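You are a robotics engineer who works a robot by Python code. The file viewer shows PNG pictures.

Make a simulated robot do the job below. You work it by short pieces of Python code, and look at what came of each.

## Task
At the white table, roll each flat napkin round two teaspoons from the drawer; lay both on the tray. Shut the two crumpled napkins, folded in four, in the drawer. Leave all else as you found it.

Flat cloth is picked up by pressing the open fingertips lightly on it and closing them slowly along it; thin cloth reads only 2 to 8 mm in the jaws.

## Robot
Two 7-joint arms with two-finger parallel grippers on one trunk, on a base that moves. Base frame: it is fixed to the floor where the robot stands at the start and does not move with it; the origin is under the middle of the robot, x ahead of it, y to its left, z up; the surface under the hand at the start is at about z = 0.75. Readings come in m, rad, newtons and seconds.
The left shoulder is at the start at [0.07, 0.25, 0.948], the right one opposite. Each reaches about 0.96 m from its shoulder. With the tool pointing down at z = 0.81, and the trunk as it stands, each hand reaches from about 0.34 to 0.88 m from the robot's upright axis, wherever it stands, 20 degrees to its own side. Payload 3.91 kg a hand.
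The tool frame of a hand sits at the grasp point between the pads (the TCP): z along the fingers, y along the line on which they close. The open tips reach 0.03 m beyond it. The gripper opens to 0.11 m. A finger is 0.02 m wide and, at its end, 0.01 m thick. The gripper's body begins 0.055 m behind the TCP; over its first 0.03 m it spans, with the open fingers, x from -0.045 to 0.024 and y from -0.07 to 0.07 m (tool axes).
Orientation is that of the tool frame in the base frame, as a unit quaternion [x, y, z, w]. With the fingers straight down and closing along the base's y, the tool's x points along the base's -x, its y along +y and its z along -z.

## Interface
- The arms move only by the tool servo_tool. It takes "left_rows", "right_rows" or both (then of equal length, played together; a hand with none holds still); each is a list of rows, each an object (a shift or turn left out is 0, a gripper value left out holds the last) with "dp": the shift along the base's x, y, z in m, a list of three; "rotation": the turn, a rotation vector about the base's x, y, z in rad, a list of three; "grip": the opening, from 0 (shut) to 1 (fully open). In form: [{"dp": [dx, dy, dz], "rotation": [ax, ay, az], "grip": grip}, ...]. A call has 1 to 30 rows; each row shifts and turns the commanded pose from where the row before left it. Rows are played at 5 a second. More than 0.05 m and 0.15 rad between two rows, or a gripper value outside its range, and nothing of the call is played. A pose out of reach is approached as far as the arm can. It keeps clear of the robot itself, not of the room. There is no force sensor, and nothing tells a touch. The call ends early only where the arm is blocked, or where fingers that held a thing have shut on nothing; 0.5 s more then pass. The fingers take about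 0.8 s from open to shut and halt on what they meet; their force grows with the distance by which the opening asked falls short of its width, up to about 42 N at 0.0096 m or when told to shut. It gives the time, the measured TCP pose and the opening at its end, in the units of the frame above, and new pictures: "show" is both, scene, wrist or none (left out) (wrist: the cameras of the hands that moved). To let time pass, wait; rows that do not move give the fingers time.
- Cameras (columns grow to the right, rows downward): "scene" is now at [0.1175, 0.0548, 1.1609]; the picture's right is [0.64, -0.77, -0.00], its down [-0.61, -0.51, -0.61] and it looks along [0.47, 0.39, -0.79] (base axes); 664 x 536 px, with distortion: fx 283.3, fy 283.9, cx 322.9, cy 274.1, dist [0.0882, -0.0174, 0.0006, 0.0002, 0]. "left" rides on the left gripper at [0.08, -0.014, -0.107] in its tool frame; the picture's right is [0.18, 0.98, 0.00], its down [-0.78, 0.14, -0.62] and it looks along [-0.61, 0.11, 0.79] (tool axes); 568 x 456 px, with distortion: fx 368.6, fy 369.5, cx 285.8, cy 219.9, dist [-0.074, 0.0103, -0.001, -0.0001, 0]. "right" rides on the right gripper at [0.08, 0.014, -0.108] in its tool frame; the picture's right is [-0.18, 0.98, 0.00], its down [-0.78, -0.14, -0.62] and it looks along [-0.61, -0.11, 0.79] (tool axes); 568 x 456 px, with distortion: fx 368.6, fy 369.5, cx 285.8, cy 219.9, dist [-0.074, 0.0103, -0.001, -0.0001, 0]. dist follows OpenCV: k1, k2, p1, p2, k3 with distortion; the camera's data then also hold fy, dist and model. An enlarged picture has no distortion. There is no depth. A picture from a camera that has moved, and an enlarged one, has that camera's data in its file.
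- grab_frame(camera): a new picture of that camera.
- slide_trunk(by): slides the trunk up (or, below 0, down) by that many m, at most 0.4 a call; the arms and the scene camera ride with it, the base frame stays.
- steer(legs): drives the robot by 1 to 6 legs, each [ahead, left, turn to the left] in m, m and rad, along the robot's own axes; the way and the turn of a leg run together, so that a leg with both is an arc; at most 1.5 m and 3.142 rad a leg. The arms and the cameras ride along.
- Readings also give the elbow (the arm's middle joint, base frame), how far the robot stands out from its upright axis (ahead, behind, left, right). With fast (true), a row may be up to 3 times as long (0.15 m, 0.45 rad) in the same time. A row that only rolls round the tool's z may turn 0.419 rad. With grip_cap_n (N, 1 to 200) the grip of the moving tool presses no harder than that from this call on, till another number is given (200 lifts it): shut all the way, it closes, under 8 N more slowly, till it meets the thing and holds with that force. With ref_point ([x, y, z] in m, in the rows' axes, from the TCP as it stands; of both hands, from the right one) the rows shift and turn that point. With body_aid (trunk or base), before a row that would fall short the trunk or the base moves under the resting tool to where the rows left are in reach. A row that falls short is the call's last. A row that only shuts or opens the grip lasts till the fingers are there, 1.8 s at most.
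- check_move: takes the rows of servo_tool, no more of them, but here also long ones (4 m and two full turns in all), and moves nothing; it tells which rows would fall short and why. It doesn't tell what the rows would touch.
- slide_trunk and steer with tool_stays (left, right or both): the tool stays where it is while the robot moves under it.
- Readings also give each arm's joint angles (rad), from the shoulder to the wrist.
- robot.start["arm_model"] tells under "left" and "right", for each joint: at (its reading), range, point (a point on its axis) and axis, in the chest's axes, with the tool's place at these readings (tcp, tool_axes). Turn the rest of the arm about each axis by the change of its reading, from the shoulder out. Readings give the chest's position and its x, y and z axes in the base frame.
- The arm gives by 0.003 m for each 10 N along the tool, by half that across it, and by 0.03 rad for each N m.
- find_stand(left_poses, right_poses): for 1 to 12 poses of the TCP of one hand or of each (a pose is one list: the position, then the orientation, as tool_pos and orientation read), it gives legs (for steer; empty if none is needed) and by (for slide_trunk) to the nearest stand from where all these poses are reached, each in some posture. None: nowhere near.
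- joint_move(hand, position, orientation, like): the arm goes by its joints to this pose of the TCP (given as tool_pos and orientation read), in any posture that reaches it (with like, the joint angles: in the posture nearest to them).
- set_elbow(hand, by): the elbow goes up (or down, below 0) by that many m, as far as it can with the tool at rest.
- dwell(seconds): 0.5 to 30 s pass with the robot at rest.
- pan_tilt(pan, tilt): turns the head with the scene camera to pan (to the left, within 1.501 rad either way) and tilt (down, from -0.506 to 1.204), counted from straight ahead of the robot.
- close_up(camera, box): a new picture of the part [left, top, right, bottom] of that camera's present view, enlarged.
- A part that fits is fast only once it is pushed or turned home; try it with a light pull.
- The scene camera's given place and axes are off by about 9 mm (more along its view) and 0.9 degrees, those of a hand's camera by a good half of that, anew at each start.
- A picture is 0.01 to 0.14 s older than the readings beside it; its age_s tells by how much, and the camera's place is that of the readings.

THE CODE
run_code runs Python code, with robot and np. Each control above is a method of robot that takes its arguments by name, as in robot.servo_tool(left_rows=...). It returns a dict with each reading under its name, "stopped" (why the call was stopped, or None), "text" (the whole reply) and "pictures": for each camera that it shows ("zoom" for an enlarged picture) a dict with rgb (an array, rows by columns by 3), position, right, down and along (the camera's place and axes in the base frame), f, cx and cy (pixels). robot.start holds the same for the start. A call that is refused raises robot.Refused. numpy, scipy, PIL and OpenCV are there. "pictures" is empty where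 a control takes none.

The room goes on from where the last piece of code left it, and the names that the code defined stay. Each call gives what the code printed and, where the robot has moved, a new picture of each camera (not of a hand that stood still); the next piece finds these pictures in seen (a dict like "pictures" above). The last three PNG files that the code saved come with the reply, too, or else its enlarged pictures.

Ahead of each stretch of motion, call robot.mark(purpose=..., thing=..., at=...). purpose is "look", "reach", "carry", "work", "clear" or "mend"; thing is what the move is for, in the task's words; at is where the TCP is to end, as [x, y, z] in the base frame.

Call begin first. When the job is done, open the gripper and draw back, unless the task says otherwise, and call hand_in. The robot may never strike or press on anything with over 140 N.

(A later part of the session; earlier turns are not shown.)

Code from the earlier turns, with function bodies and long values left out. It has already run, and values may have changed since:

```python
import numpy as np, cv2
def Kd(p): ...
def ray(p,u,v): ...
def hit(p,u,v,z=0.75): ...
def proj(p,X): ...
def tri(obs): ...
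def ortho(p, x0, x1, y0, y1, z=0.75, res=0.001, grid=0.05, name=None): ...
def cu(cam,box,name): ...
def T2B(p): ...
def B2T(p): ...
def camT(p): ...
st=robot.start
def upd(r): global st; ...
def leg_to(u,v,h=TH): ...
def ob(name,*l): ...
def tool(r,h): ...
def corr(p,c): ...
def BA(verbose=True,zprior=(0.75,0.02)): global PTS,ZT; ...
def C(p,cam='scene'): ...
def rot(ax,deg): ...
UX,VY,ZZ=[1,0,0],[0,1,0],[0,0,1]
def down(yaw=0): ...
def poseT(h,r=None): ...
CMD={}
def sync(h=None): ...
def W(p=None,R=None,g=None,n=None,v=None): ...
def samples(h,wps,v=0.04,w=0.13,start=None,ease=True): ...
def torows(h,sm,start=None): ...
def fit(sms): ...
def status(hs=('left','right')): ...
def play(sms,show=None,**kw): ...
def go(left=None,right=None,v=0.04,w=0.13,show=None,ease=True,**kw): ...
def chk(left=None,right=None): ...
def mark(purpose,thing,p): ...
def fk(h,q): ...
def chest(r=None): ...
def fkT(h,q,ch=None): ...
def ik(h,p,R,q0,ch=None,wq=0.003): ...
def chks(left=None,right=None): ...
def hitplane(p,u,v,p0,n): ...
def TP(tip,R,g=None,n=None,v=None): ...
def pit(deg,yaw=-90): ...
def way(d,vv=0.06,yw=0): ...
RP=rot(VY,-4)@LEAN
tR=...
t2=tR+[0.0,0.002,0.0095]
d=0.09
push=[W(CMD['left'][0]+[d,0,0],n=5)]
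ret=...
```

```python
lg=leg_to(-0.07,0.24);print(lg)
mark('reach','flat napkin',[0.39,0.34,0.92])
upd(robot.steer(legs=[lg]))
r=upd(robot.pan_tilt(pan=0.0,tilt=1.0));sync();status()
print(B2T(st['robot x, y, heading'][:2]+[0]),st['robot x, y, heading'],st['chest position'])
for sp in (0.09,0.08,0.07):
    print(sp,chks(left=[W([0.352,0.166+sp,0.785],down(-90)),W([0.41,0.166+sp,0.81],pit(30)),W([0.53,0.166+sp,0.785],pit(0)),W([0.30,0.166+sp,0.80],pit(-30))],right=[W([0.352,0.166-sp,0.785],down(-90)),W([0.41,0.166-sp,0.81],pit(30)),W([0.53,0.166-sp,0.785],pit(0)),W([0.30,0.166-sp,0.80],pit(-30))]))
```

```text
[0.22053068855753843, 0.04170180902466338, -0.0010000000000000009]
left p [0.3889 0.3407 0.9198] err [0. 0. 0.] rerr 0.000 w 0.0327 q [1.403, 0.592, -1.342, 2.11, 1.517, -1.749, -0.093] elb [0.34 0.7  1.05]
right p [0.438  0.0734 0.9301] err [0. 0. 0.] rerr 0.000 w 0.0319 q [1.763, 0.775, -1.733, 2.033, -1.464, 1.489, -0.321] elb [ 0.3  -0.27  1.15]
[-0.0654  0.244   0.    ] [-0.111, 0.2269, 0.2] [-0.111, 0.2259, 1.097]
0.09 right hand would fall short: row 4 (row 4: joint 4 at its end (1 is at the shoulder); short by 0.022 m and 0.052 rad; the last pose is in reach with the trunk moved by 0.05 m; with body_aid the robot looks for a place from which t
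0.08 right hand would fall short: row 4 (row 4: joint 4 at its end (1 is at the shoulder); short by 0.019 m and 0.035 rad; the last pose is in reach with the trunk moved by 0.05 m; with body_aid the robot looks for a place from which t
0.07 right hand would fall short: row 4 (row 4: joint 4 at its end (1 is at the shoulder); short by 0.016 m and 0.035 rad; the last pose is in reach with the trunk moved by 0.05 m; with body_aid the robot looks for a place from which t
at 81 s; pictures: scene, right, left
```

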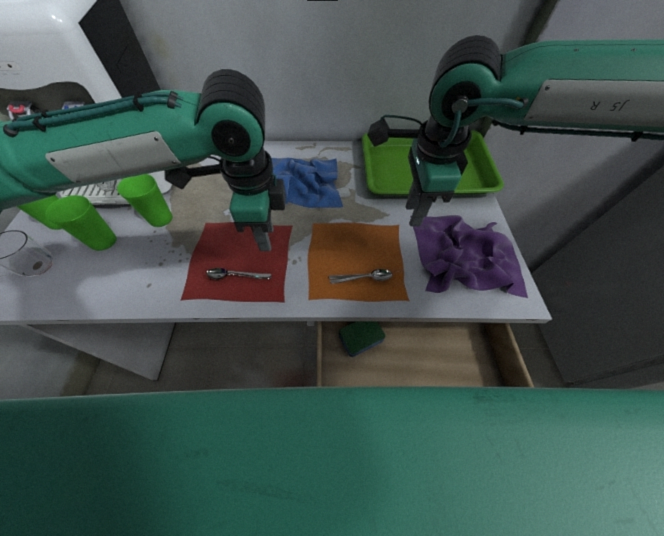

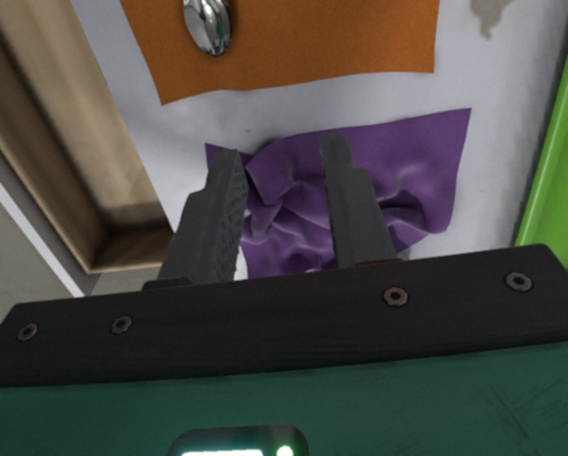

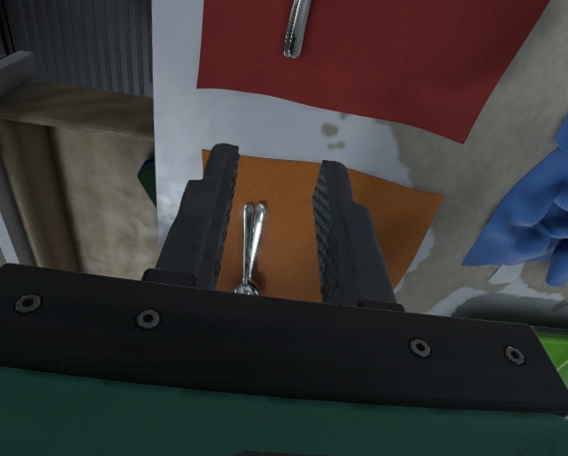

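```python
S9=seen['scene'];R9=seen['right'];L9=seen['left']
k1=cu('scene',[160,90,480,348],'k1.png')
cs=C(S9)
pl,Rl=poseT('left');pr,Rr=poseT('right')
for nm,uv,p_,R_ in (('Rcam',(367,131),pr,Rr),('Rcam low',(378,147),pr,Rr),('Lbox',(286,195),pl,Rl),('Lcam',(165,178),pl,Rl)):
    X=hitplane(cs,*uv,p_,R_[:,1]);print(nm,R_.T@(X-p_))
k2=cu('scene',[295,212,420,313],'k2.png')
ortho(C(k2),0.3,0.58,0.02,0.3,z=0.753,res=0.0004,name='k3.png');
print('R',hit(C(R9,'right'),162,105,.753),hit(C(R9,'right'),434,72,.753))
print('L',hit(C(L9,'left'),201,149,.753),hit(C(L9,'left'),444,196,.753),hit(C(L9,'left'),197,88,.753),hit(C(L9,'left'),464,143,.753))
```

```text
Rcam [ 0.1077  0.     -0.1353]
Rcam low [ 0.0883  0.     -0.1112]
Lbox [-0.0431 -0.     -0.0765]
Lcam [ 0.1214 -0.     -0.104 ]
R [0.333 0.062 0.753] [0.5447 0.0529 0.753 ]
L [0.3358 0.2751 0.753 ] [0.5507 0.2681 0.753 ] [0.3307 0.3248 0.753 ] [0.5443 0.3199 0.753 ]
at 81 s; pictures: k1.png, k2.png, k3.png
```

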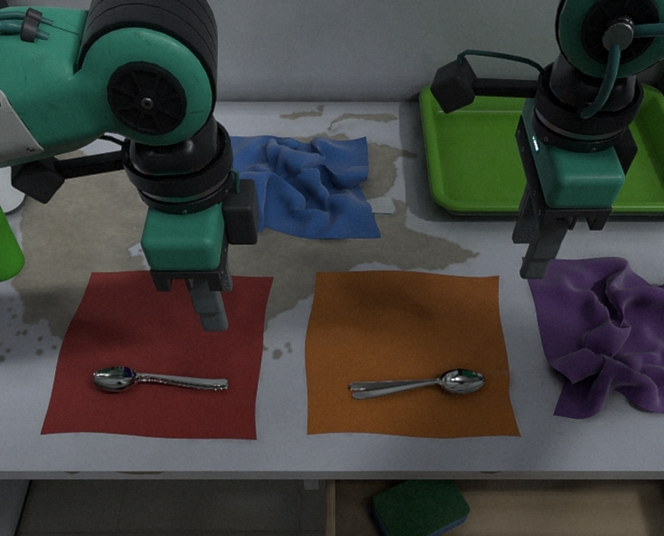

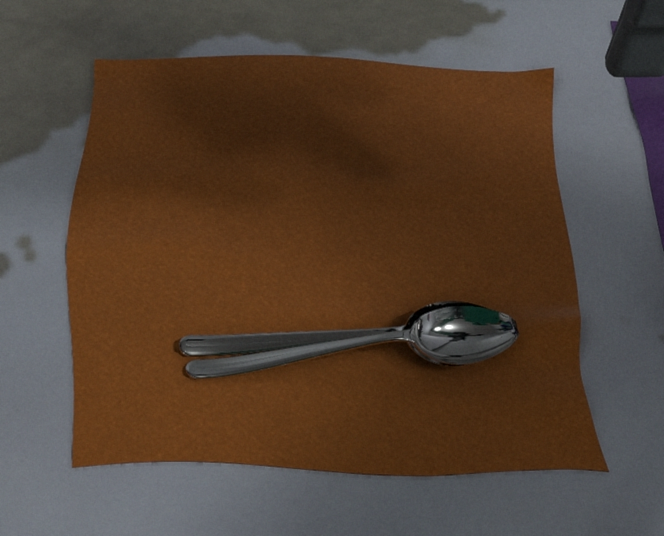

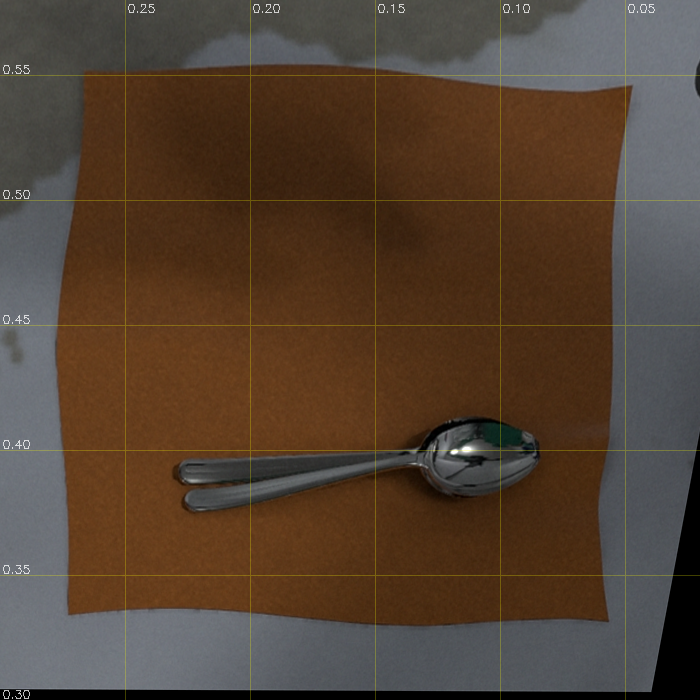

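```python
def tip(h):
    p,R=poseT(h);return p+0.03*R[:,2]
DN=down(-90)
G=lambda w: w/0.11
tl=np.array([0.354,0.255,0.7525]);tr=np.array([0.350,0.078,0.7525])
mark('reach','flat napkin',tr+[0,0,0.03])
go(left=[TP(tl+[0,0,0.02],DN,G(0.027),n=5),TP(tl,DN,n=3)],right=[TP(tr+[0,0,0.02],DN,G(0.027),n=5),TP(tr,DN,n=3)])
print(tip('left'),tip('right'))
```

```text
left p [0.3541 0.2548 0.7825] err [ 0.0001 -0.0002  0.    ] rerr 0.003 w 0.0267 q [1.204, 0.379, -1.543, 2.023, 1.213, -1.618, 0.051] elb [0.35 0.63 0.96]
right p [0.3498 0.0783 0.7822] err [-0.0002  0.0003 -0.0003] rerr 0.005 w 0.026 q [1.515, 0.792, -1.899, 2.231, -1.836, 1.304, -0.084] elb [ 0.3  -0.28  1.08]
[0.3541 0.2547 0.7525] [0.3498 0.0784 0.7522]
at 83 s; pictures: scene, right, left
```

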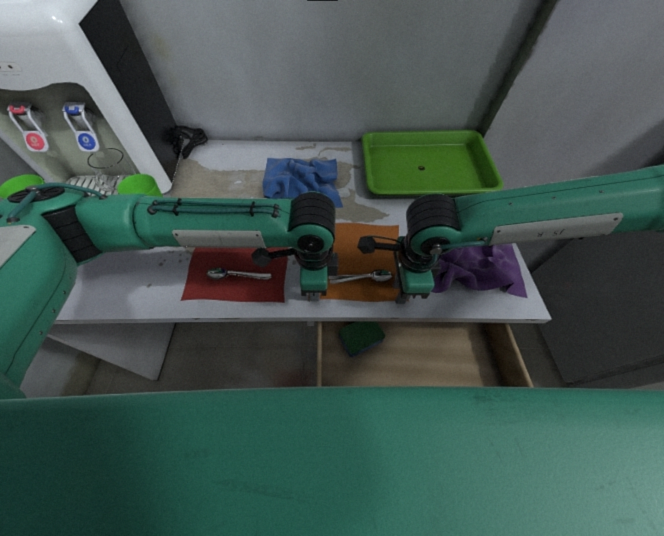

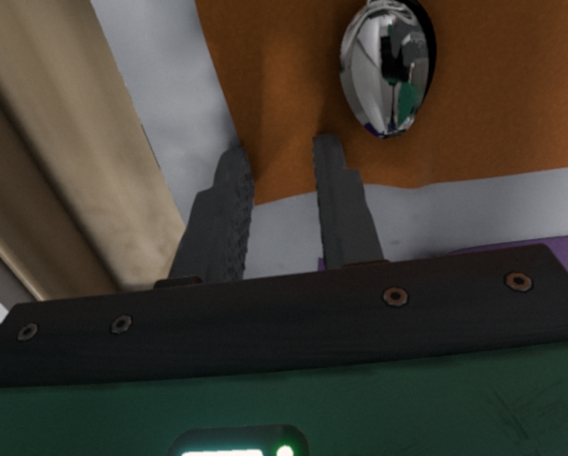

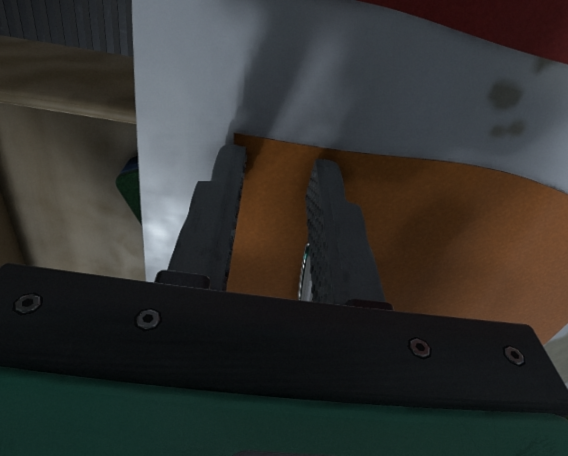

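```python
tl[2]=tr[2]=0.7495
go(left=[TP(tl,DN,n=1)],right=[TP(tr,DN,n=1)])
print(tip('left'),tip('right'))
```

```text
left p [0.3542 0.2544 0.7817] err [ 0.0002 -0.0006  0.0022] rerr 0.002 w 0.0266 q [1.203, 0.379, -1.545, 2.021, 1.21, -1.616, 0.049] elb [0.35 0.63 0.96]
right p [0.3498 0.0782 0.7817] err [-0.0002  0.0002  0.0022] rerr 0.006 w 0.0261 q [1.511, 0.792, -1.899, 2.229, -1.841, 1.302, -0.084] elb [ 0.3  -0.28  1.08]
[0.3542 0.2543 0.7517] [0.3498 0.0783 0.7517]
at 84 s; pictures: scene
```

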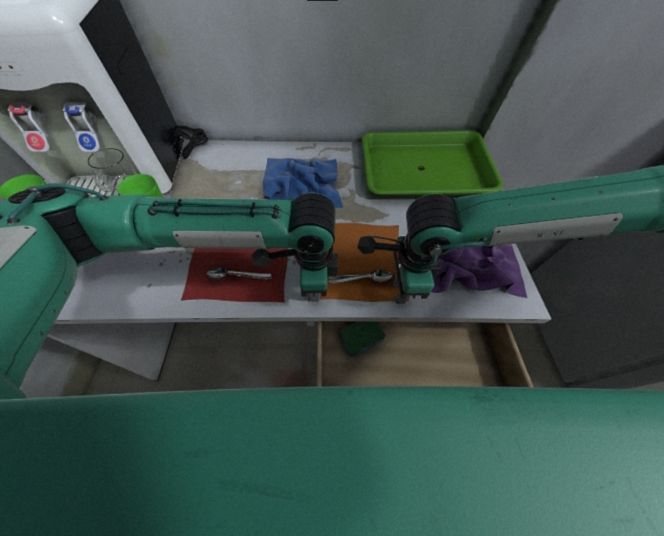

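```python
tl[2]=tr[2]=0.750
mark('work','flat napkin',tr+[0.01,0,0.03])
def both(f): return dict(left=f(tl),right=f(tr))
go(**both(lambda t:[TP(t+[0.001,0,0],DN,G(0.023),n=1),TP(t+[0.003,0,0],DN,G(0.018),n=1),TP(t+[0.005,0,0],DN,G(0.013),n=1),TP(t+[0.008,0,0],DN,0.0,n=1),TP(t+[0.010,0,0],DN,0.0,n=2)]),grip_cap_n=20,ease=False)
go(**both(lambda t:[TP(t+[0.013,0,0.016],DN,n=3)]),show='both')
```

```text
left p [0.3641 0.2549 0.7818] err [ 0.0001 -0.0001  0.0018] rerr 0.006 w 0.0018 q [1.206, 0.38, -1.538, 1.995, 1.218, -1.611, 0.019] elb [0.35 0.63 0.96]
right p [0.3598 0.0778 0.7818] err [-0.0002 -0.0002  0.0018] rerr 0.007 w 0.0018 q [1.515, 0.789, -1.894, 2.203, -1.829, 1.3, -0.112] elb [ 0.3  -0.27  1.07]
left p [0.3676 0.255  0.7965] err [0.0006 0.     0.0005] rerr 0.005 w 0.0019 q [1.227, 0.379, -1.518, 2.0, 1.248, -1.63, 0.019] elb [0.35 0.63 0.97]
right p [0.3636 0.078  0.7965] err [0.0006 0.     0.0005] rerr 0.007 w 0.0019 q [1.553, 0.789, -1.892, 2.208, -1.789, 1.306, -0.117] elb [ 0.3  -0.27  1.09]
at 86 s; pictures: scene, right, left
```

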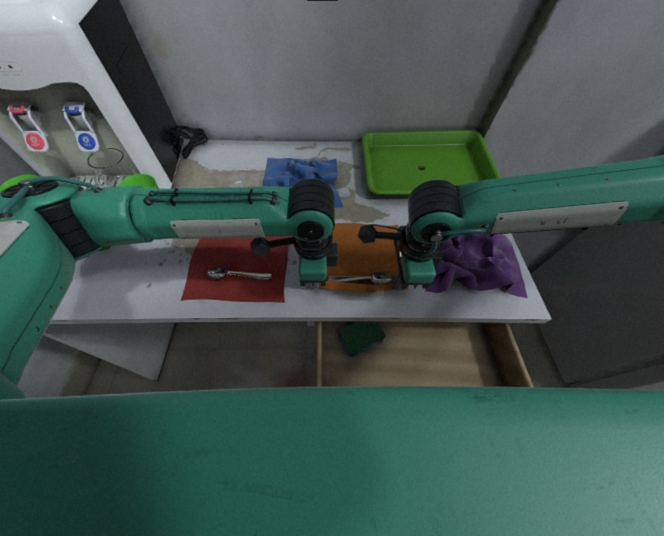

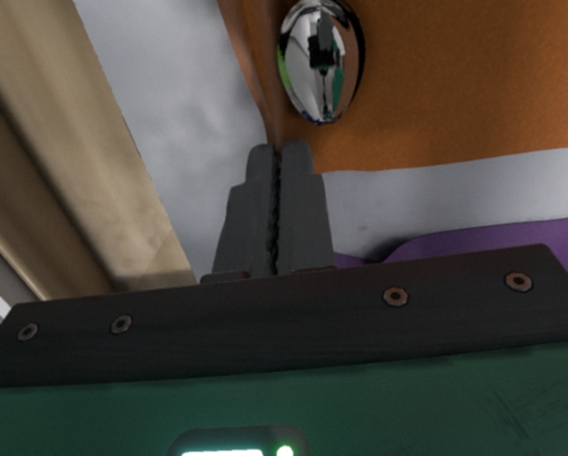

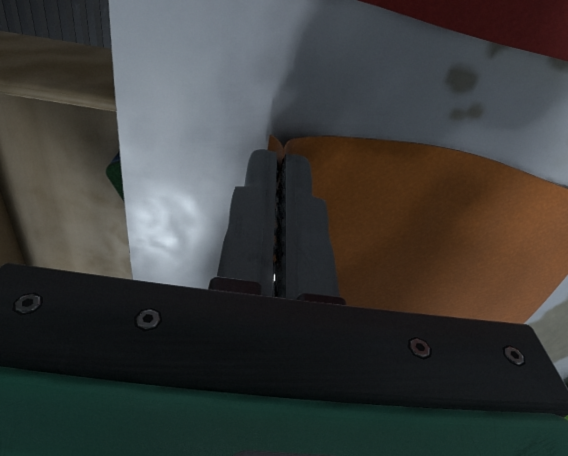

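```python
m1=cu('scene',[290,215,440,336],'m1.png')
m2=cu('right',[180,0,440,209],'m2.png')
m3=cu('left',[200,80,440,273],'m3.png')
```

```text
at 86 s; pictures: m1.png, m2.png, m3.png
```

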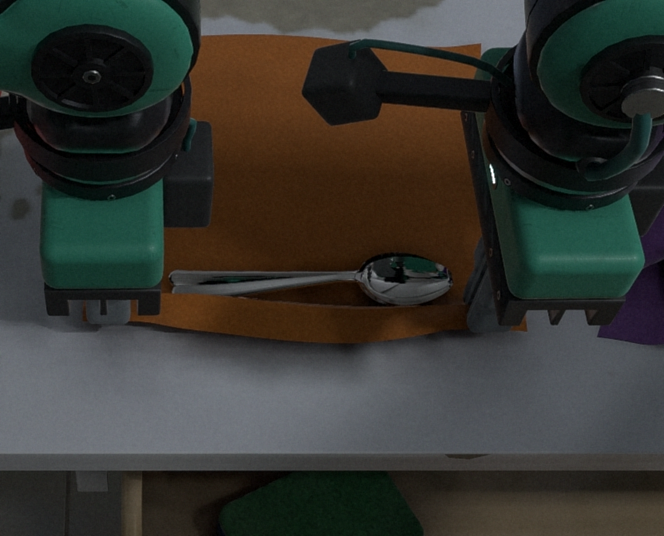

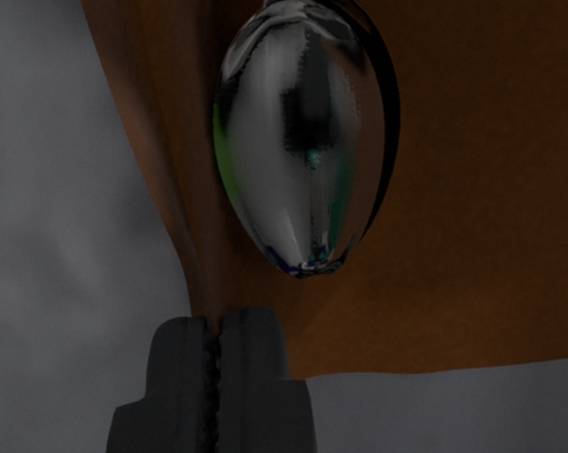

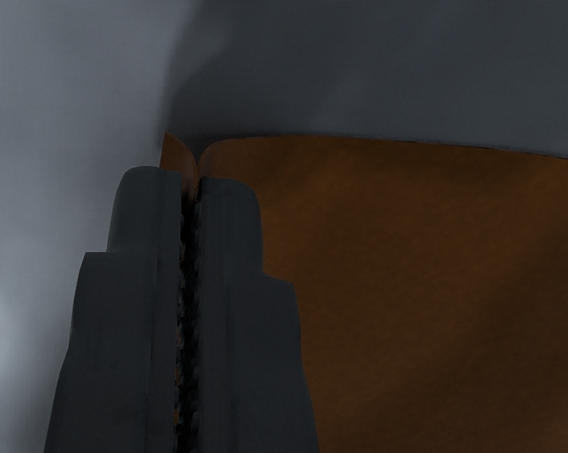

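```python
def P2(u,z,deg,g=None,n=None,du=0.002): return (TP([u+du,tl[1],z],pit(deg),g,n),TP([u-du,tr[1],z],pit(deg),g,n))
def go2(ws,**kw): return go(left=[w[0] for w in ws],right=[w[1] for w in ws],**kw)
mark('work','flat napkin',[0.41,0.078,0.82])
go2([P2(0.374,0.784,5,n=3),P2(0.398,0.790,18,n=4)])
m1=cu('scene',[290,215,440,336],'m1.png')
```

```text
left p [0.4095 0.2548 0.8184] err [ 0.0002 -0.0002 -0.0001] rerr 0.003 w 0.0019 q [1.255, 0.34, -1.431, 1.724, 1.59, -1.709, -0.192] elb [0.36 0.61 0.98]
right p [0.4053 0.0779 0.8175] err [-0.     -0.0001 -0.001 ] rerr 0.001 w 0.0019 q [1.56, 0.717, -1.815, 1.92, -1.374, 1.452, -0.4] elb [ 0.32 -0.25  1.09]
at 88 s; pictures: scene, right, left, m1.png
```

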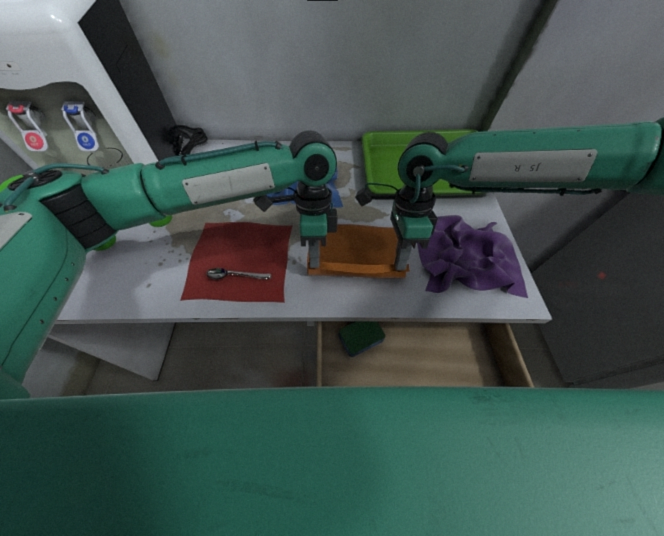

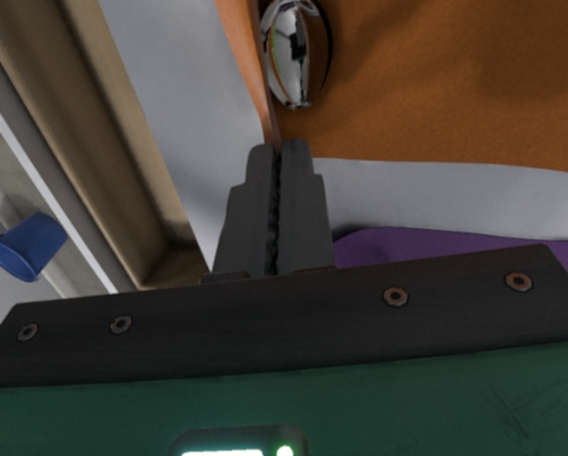

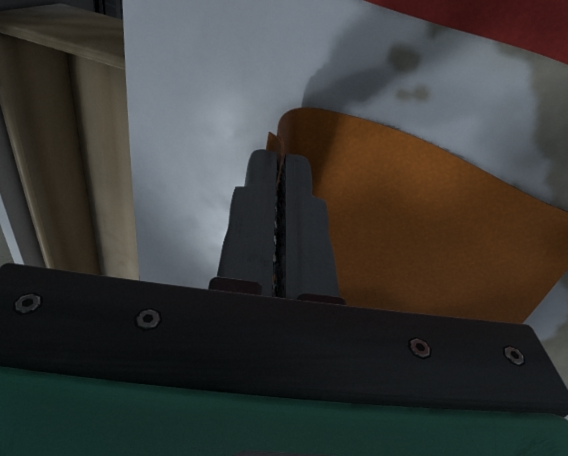

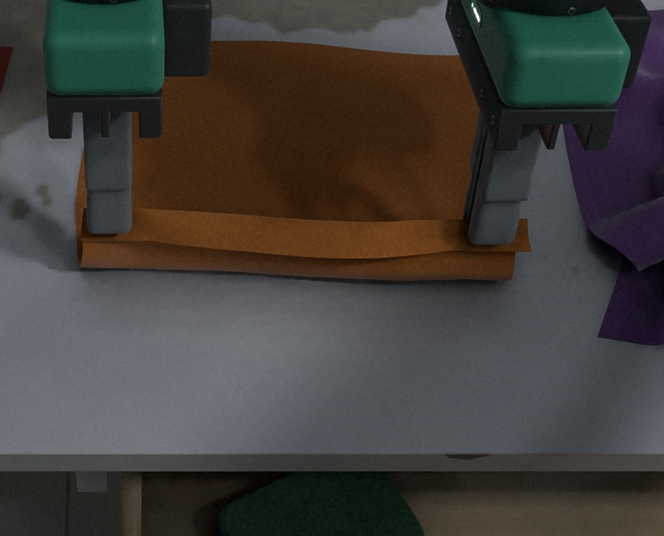

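```python
cr=C(seen['right'],'right');cl=C(seen['left'],'left')
print('bowl',hit(cr,297,107,0.768),hit(cr,262,50,0.768),hit(cr,332,50,0.766))
print('left profile');
for uv in ((279,125),(285,112),(300,107),(330,112),(400,130),(480,167),(567,211)):
    print(uv,hitplane(cl,*uv,np.array([0,0.273,0]),np.array([0,1.,0])))
print('far edge',hit(C(m1),230,41,.753),hit(C(m1),440,55,.753),'fold',hit(C(m1),80,268,.76),hit(C(m1),513,279,.76))
m2=cu('right',[180,0,440,209],'m2.png')
```

```text
bowl [0.3967 0.0948 0.768 ] [0.3857 0.1198 0.768 ] [0.4142 0.1167 0.766 ]
left profile
(279, 125) [0.3939 0.273  0.7712]
(285, 112) [0.3914 0.273  0.7551]
(300, 107) [0.3954 0.273  0.7432]
(330, 112) [0.4098 0.273  0.7374]
(400, 130) [0.446  0.273  0.7316]
(480, 167) [0.4858 0.273  0.7454]
(567, 211) [0.5229 0.273  0.761 ]
far edge [0.5468 0.1926 0.753 ] [0.5361 0.0741 0.753 ] fold [0.3911 0.2745 0.76  ] [0.3838 0.0587 0.76  ]
at 88 s; pictures: m2.png
```

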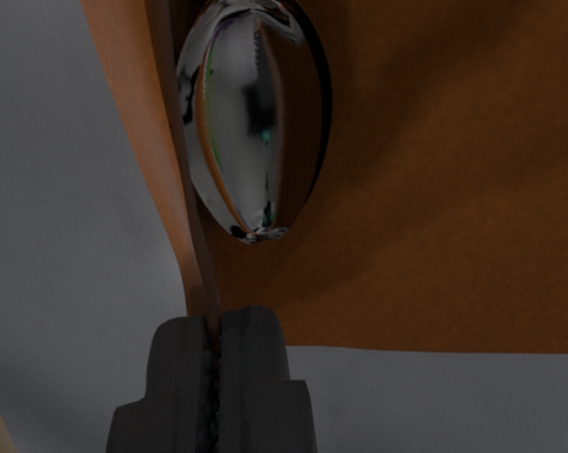

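```python
mark('work','flat napkin',[0.445,0.078,0.79])
go2([P2(0.417,0.782,28,n=3),P2(0.430,0.766,35,n=3)])
m1=cu('scene',[290,215,440,336],'m1.png')
```

```text
left p [0.4498 0.2553 0.7904] err [ 0.0006  0.0003 -0.0002] rerr 0.005 w 0.0019 q [1.253, 0.25, -1.484, 1.367, 1.815, -1.785, -0.426] elb [0.37 0.58 0.98]
right p [0.4454 0.0783 0.7904] err [ 0.0002  0.0003 -0.0002] rerr 0.005 w 0.0019 q [1.478, 0.59, -1.819, 1.571, -1.148, 1.618, -0.623] elb [ 0.35 -0.21  1.06]
at 90 s; pictures: scene, right, left, m1.png
```

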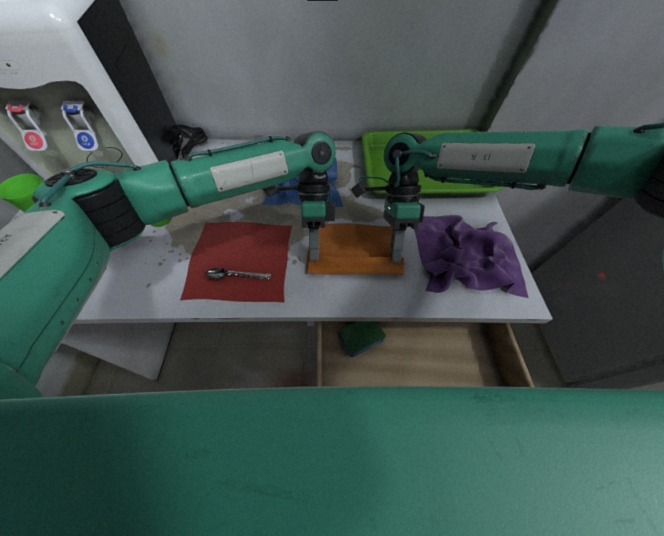

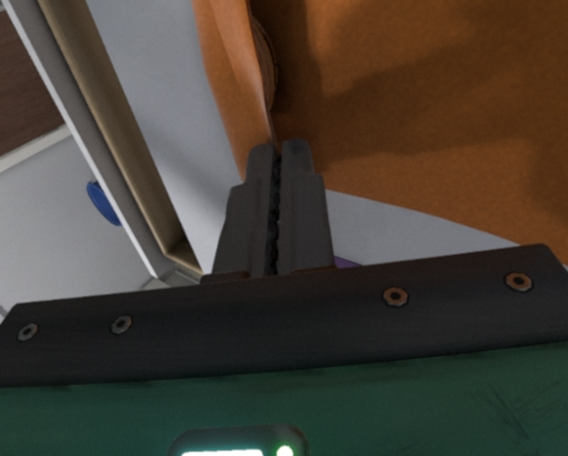

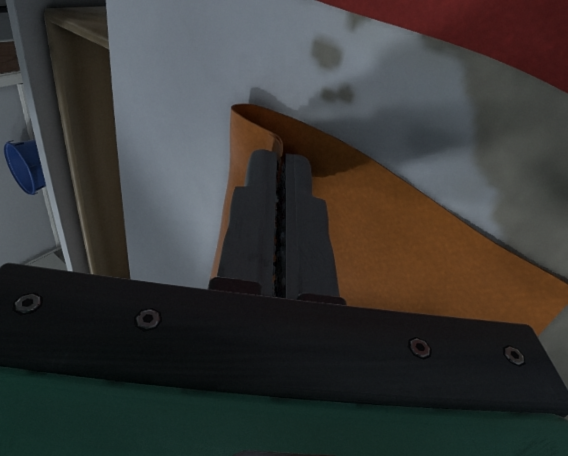

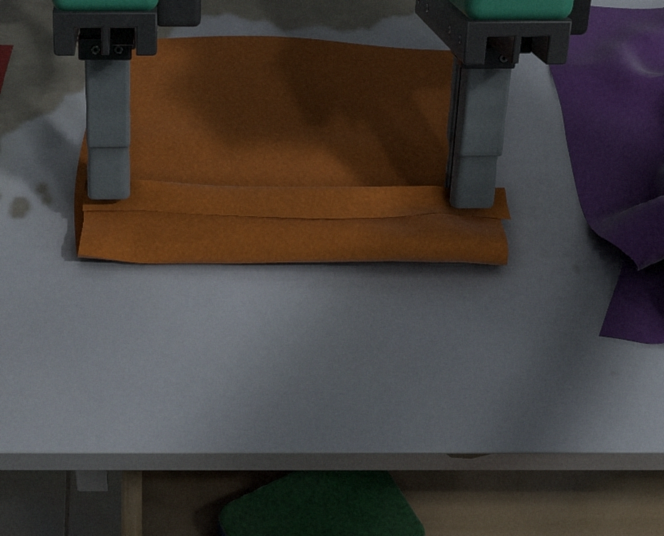

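```python
mark('clear','flat napkin',[0.46,0.078,0.82])
go2([P2(0.430,0.767,35,G(0.016),n=1)])
go2([P2(0.452,0.790,25,G(0.022),n=4)])
m1=cu('scene',[290,215,440,336],'m1.png')
```

```text
left p [0.4498 0.2553 0.7917] err [0.0006 0.0003 0.0001] rerr 0.005 w 0.0159 q [1.255, 0.25, -1.482, 1.365, 1.817, -1.789, -0.424] elb [0.37 0.58 0.98]
right p [0.4457 0.0782 0.7917] err [0.0005 0.0002 0.0001] rerr 0.004 w 0.0161 q [1.478, 0.59, -1.817, 1.571, -1.147, 1.62, -0.623] elb [ 0.35 -0.21  1.06]
left p [0.4675 0.2549 0.8173] err [ 0.0008 -0.0001  0.0001] rerr 0.005 w 0.0219 q [1.312, 0.272, -1.471, 1.443, 1.723, -1.74, -0.389] elb [0.38 0.58 1.  ]
right p [0.4632 0.0782 0.8172] err [0.0005 0.0002 0.    ] rerr 0.007 w 0.0221 q [1.539, 0.623, -1.796, 1.644, -1.241, 1.56, -0.581] elb [ 0.34 -0.22  1.08]
at 92 s; pictures: scene, right, left, m1.png
```

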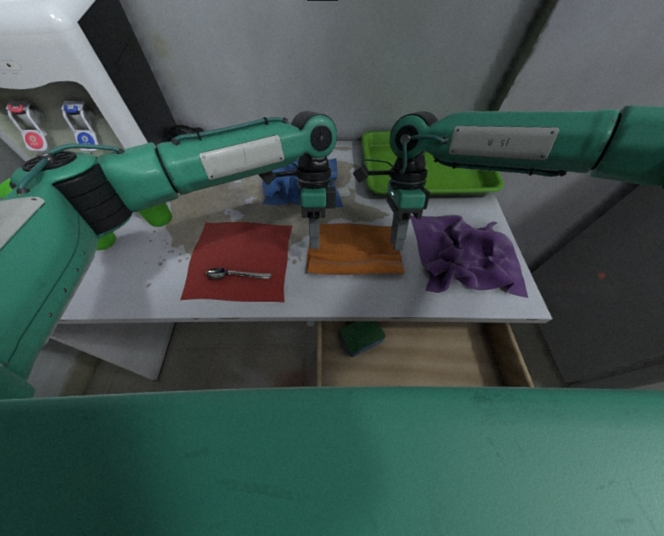

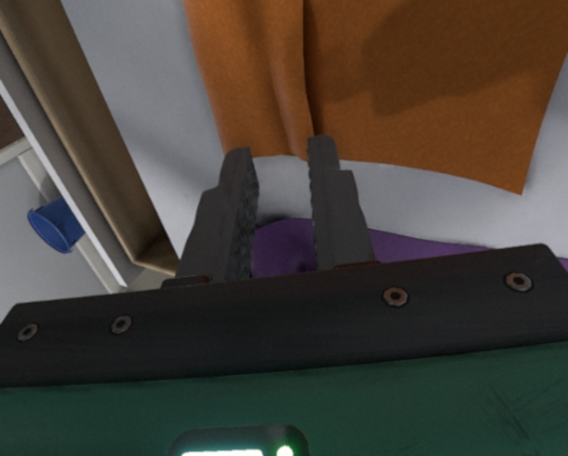

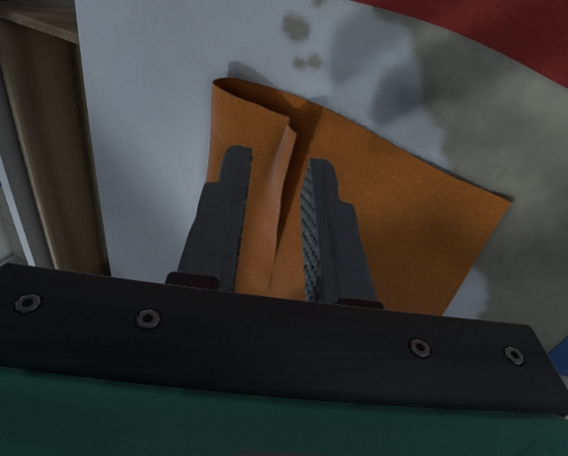

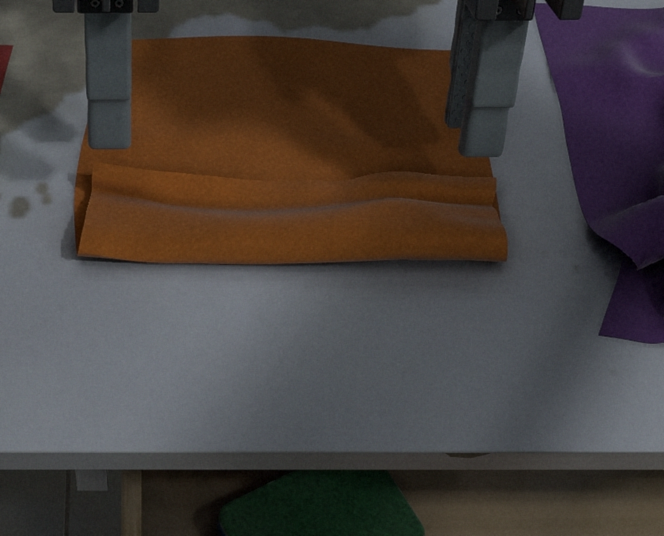

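```python
cr=C(seen['right'],'right');cl=C(seen['left'],'left')
print('L corner',hit(cl,513,199,.753),hit(cl,480,250,.753),'fold',hit(cl,212,81,.757),'flap',hit(cl,297,133,.763))
print('R corner',hit(cr,521,194,.753),hit(cr,540,100,.753),'fold',hit(cr,222,148,.76),'flap',hit(cr,310,130,.757))
ortho(C(m1),0.3,0.58,0.02,0.3,z=0.753,res=0.0004,name='k3.png');
```

```text
L corner [0.5496 0.2714 0.753 ] [0.55   0.2419 0.753 ] fold [0.4006 0.2755 0.757 ] flap [0.4523 0.2682 0.763 ]
R corner [0.542  0.0519 0.753 ] [0.5408 0.0938 0.753 ] fold [0.3921 0.0666 0.76  ] flap [0.4471 0.0785 0.757 ]
at 92 s; pictures: k3.png
```

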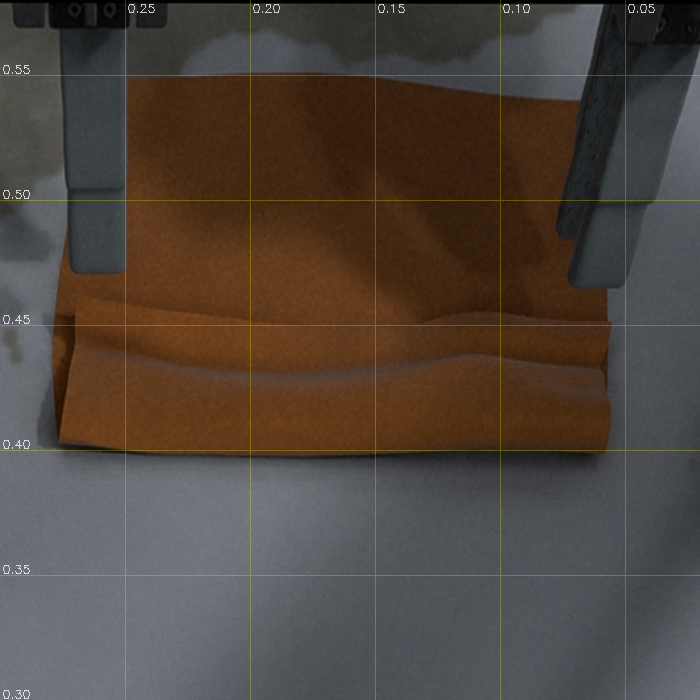

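```python
tl=np.array([0.535,0.251,0.750]);tr=np.array([0.525,0.075,0.750])
mark('reach','flat napkin',tr+[0,0,0.03])
go(**both(lambda t:[TP(t+[-0.005,0,0.022],DN,G(0.023),n=4),TP(t,DN,n=3)]))
print(tip('left'),tip('right'))
mark('work','flat napkin',tr+[-0.01,0,0.05])
go(**both(lambda t:[TP(t+[-0.001,0,0],DN,G(0.018),n=1),TP(t+[-0.003,0,0],DN,G(0.013),n=1),TP(t+[-0.006,0,0],DN,0.0,n=1),TP(t+[-0.008,0,0],DN,0.0,n=2)]),grip_cap_n=20,ease=False)
```

```text
left p [0.5348 0.2507 0.7816] err [-0.0002 -0.0003  0.0016] rerr 0.002 w 0.0219 q [1.332, 0.278, -1.555, 1.471, 1.342, -1.496, -0.38] elb [0.38 0.59 1.  ]
right p [0.5256 0.0751 0.7817] err [0.0006 0.0001 0.0017] rerr 0.004 w 0.0221 q [1.546, 0.639, -1.857, 1.695, -1.632, 1.271, -0.496] elb [ 0.34 -0.23  1.08]
[0.5348 0.2506 0.7516] [0.5256 0.0752 0.7517]
left p [0.5274 0.2499 0.7817] err [ 0.0004 -0.0011  0.0017] rerr 0.007 w 0.0012 q [1.33, 0.283, -1.557, 1.499, 1.335, -1.499, -0.358] elb [0.38 0.59 1.  ]
right p [0.5176 0.0753 0.7817] err [0.0006 0.0003 0.0017] rerr 0.002 w 0.0016 q [1.546, 0.648, -1.859, 1.723, -1.642, 1.271, -0.473] elb [ 0.33 -0.23  1.08]
at 95 s; pictures: scene, right, left
```

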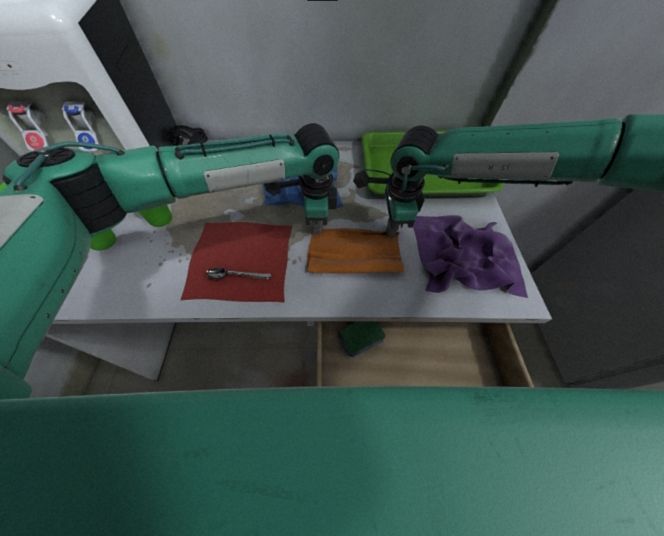

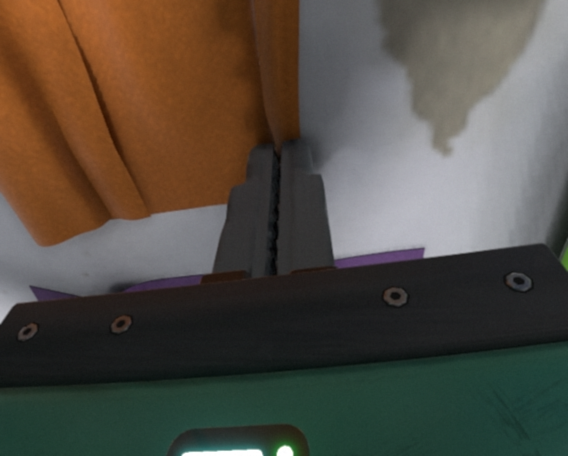

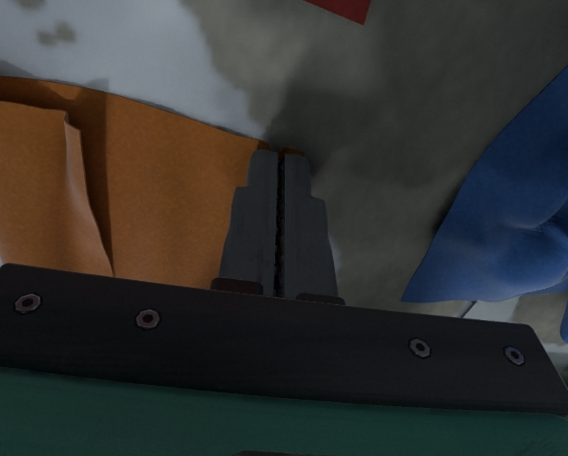

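```python
def P3(du,z,deg,g=None,n=None): return (TP([0.436+du,tl[1],z],pit(deg),g,n),TP([0.428+du,tr[1],z],pit(deg),g,n))
mark('work','flat napkin',[0.42,0.075,0.87])
go2([P3(0.08,0.785,0,n=3),P3(0.05,0.822,-4,n=3),P3(0.0,0.84,-10,n=3)])
m1=cu('scene',[290,195,440,316],'m1.png')
```

```text
left p [0.4311 0.2512 0.8692] err [ 0.0003  0.0002 -0.0003] rerr 0.001 w 0.0012 q [1.431, 0.367, -1.531, 1.951, 1.269, -1.607, -0.005] elb [0.37 0.62 1.05]
right p [0.4231 0.0748 0.8699] err [ 0.0003 -0.0002  0.0004] rerr 0.003 w 0.0019 q [1.695, 0.799, -1.833, 2.173, -1.777, 1.349, -0.162] elb [ 0.3  -0.28  1.13]
at 98 s; pictures: scene, right, left, m1.png
```

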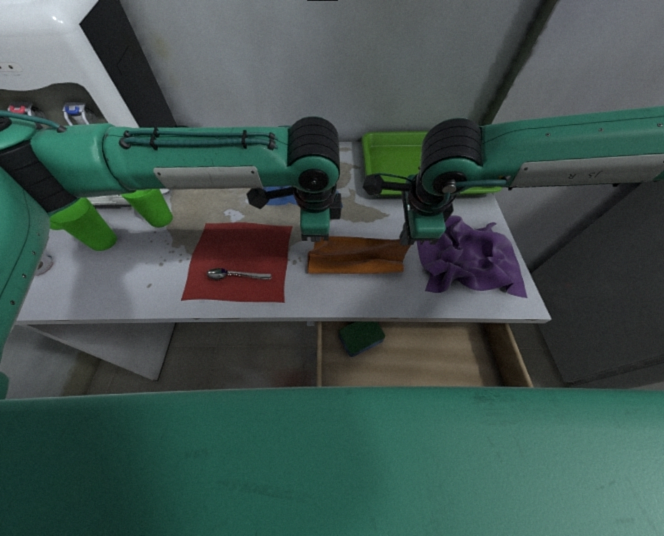

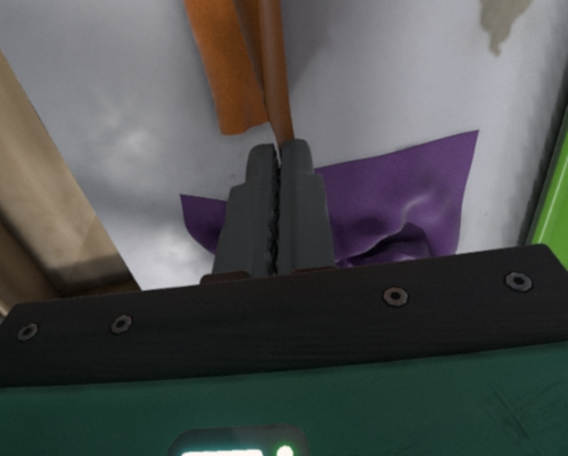

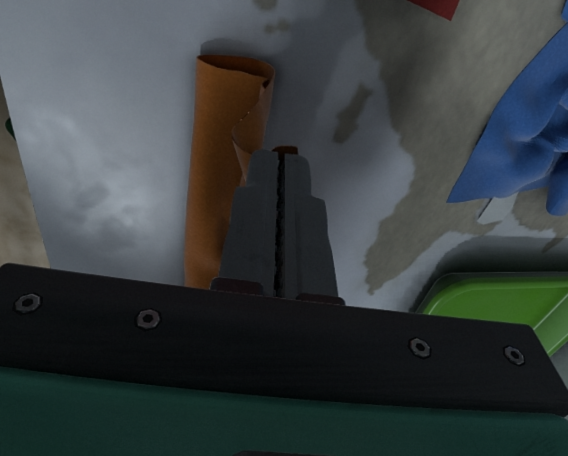

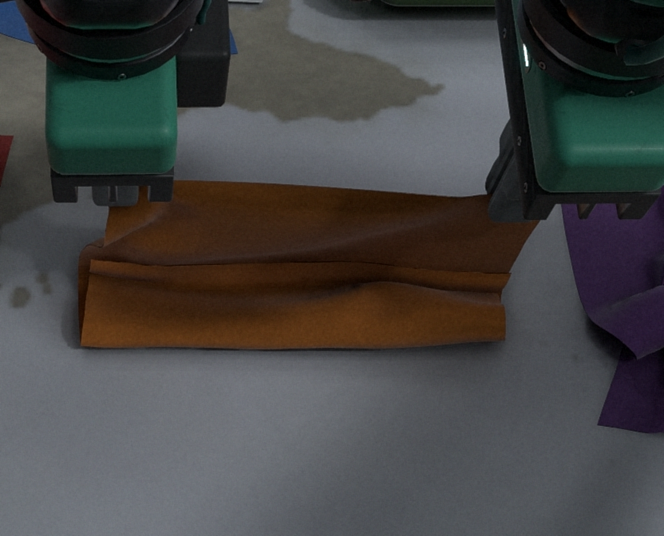

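```python
cr=C(seen['right'],'right');cl=C(seen['left'],'left')
print(hit(cr,222,133,.76),hit(cr,270,122,.76),hit(cl,196,57,.757),hit(cl,275,70,.76))
ws=[P3(-0.025,0.845,-14,n=2),P3(-0.062,0.815,-20,n=3),P3(-0.078,0.780,-25,n=3)]
print(chks(left=[w[0] for w in ws],right=[w[1] for w in ws]))
mark('work','flat napkin',[0.337,0.075,0.807])
go2(ws)
m1=cu('scene',[290,215,440,336],'m1.png')
```

```text
[0.398  0.0629 0.76  ] [0.4283 0.0628 0.76  ] [0.4019 0.2752 0.757 ] [0.4453 0.2749 0.76  ]
every row is in reach
left p [0.3451 0.251  0.8071] err [-0.0002 -0.     -0.0001] rerr 0.002 w 0.0012 q [1.354, 0.319, -1.752, 2.229, 0.845, -1.658, 0.358] elb [0.37 0.6  1.01]
right p [0.3377 0.0752 0.8066] err [ 0.0004  0.0002 -0.0006] rerr 0.007 w 0.0019 q [1.541, 0.806, -1.998, 2.478, -2.382, 1.403, 0.253] elb [ 0.29 -0.28  1.08]
at 101 s; pictures: scene, right, left, m1.png
```

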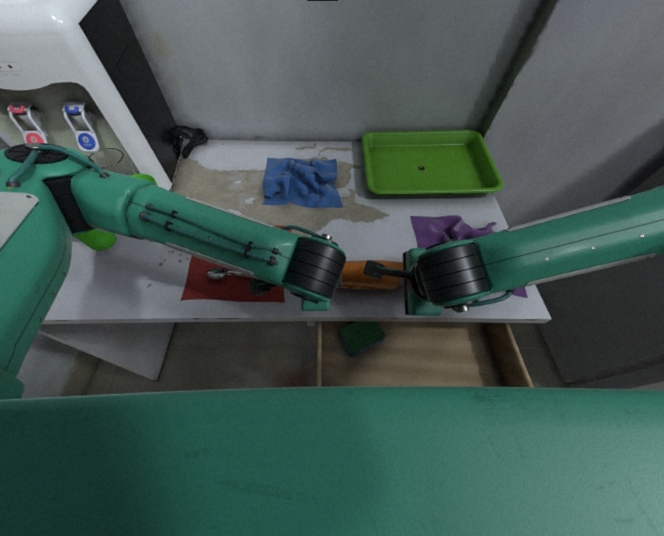

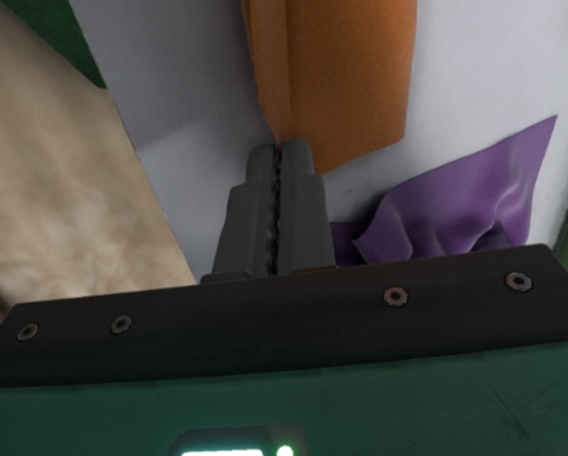

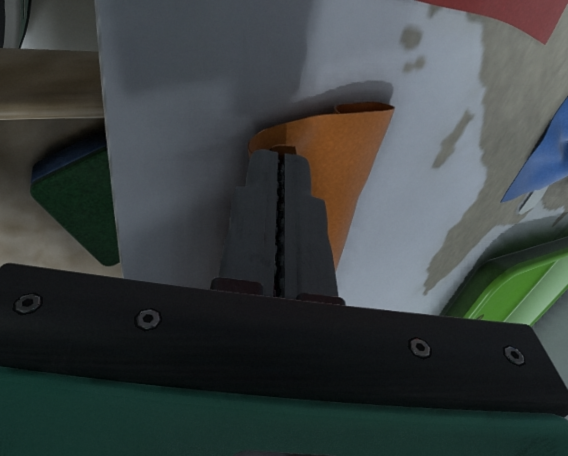

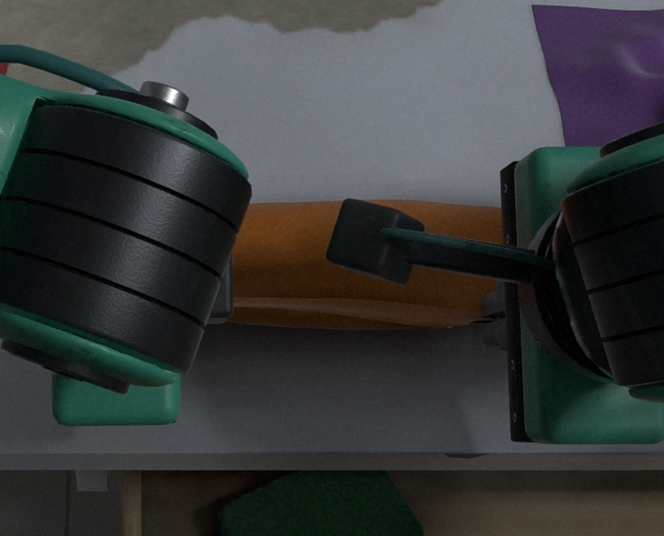

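```python
cr=C(seen['right'],'right');cl=C(seen['left'],'left')
print('R far',hit(cr,404,138,.762),hit(cr,416,20,.762),'L far',hit(cl,394,108,.758),hit(cl,340,260,.76),'inner fold',hit(cl,336,108,.757))
print(hit(C(m1),300,201,.765),hit(C(m1),480,207,.765))
m3=cu('left',[230,50,420,203],'m3.png')
```

```text
R far [0.4237 0.0565 0.762 ] [0.4301 0.1135 0.762 ] L far [0.4314 0.276  0.758 ] [0.4325 0.1675 0.76  ] inner fold [0.3963 0.275  0.757 ]
[0.4287 0.162  0.765 ] [0.4247 0.0698 0.765 ]
at 101 s; pictures: m3.png
```

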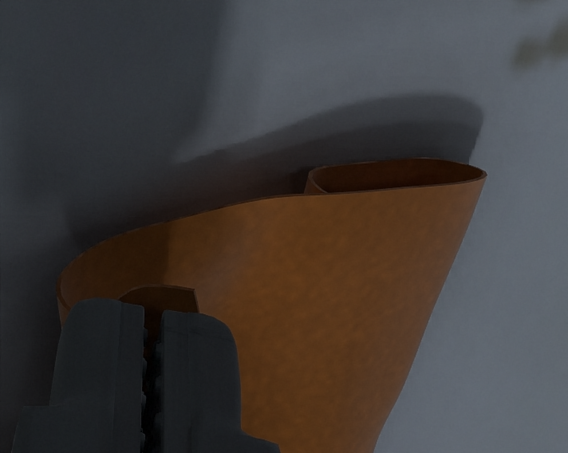

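```python
go2([P3(-0.088,0.768,-15,n=2),P3(-0.088,0.768,-15,G(0.016),n=1)])
mark('clear','flat napkin',[0.39,0.135,0.87])
go(left=[TP([0.338,0.255,0.79],pit(-10),G(0.022),n=2),TP([0.35,0.36,0.86],DN,G(0.023),n=5)],
   right=[TP([0.332,0.075,0.79],pit(-10),G(0.022),n=2),TP([0.395,0.135,0.84],pit(0),G(0.06),n=5)])
m1=cu('scene',[290,215,440,336],'m1.png')
```

```text
left p [0.3402 0.25   0.7976] err [-0.0001 -0.001   0.0006] rerr 0.002 w 0.0162 q [1.328, 0.34, -1.698, 2.171, 1.011, -1.604, 0.274] elb [0.37 0.61 1.  ]
right p [0.3324 0.075  0.7974] err [0.0001 0.     0.0004] rerr 0.005 w 0.0159 q [1.548, 0.812, -1.972, 2.419, -2.178, 1.342, 0.159] elb [ 0.29 -0.28  1.08]
left p [0.3502 0.3594 0.8904] err [ 0.0002 -0.0006  0.0004] rerr 0.003 w 0.0222 q [1.442, 0.668, -1.482, 2.238, 1.494, -1.641, -0.017] elb [0.32 0.73 1.06]
right p [0.3956 0.1344 0.8697] err [ 0.0006 -0.0006 -0.0003] rerr 0.002 w 0.0598 q [1.676, 0.637, -1.792, 2.108, -1.581, 1.389, -0.101] elb [ 0.34 -0.23  1.13]
at 104 s; pictures: scene, right, left, m1.png
```

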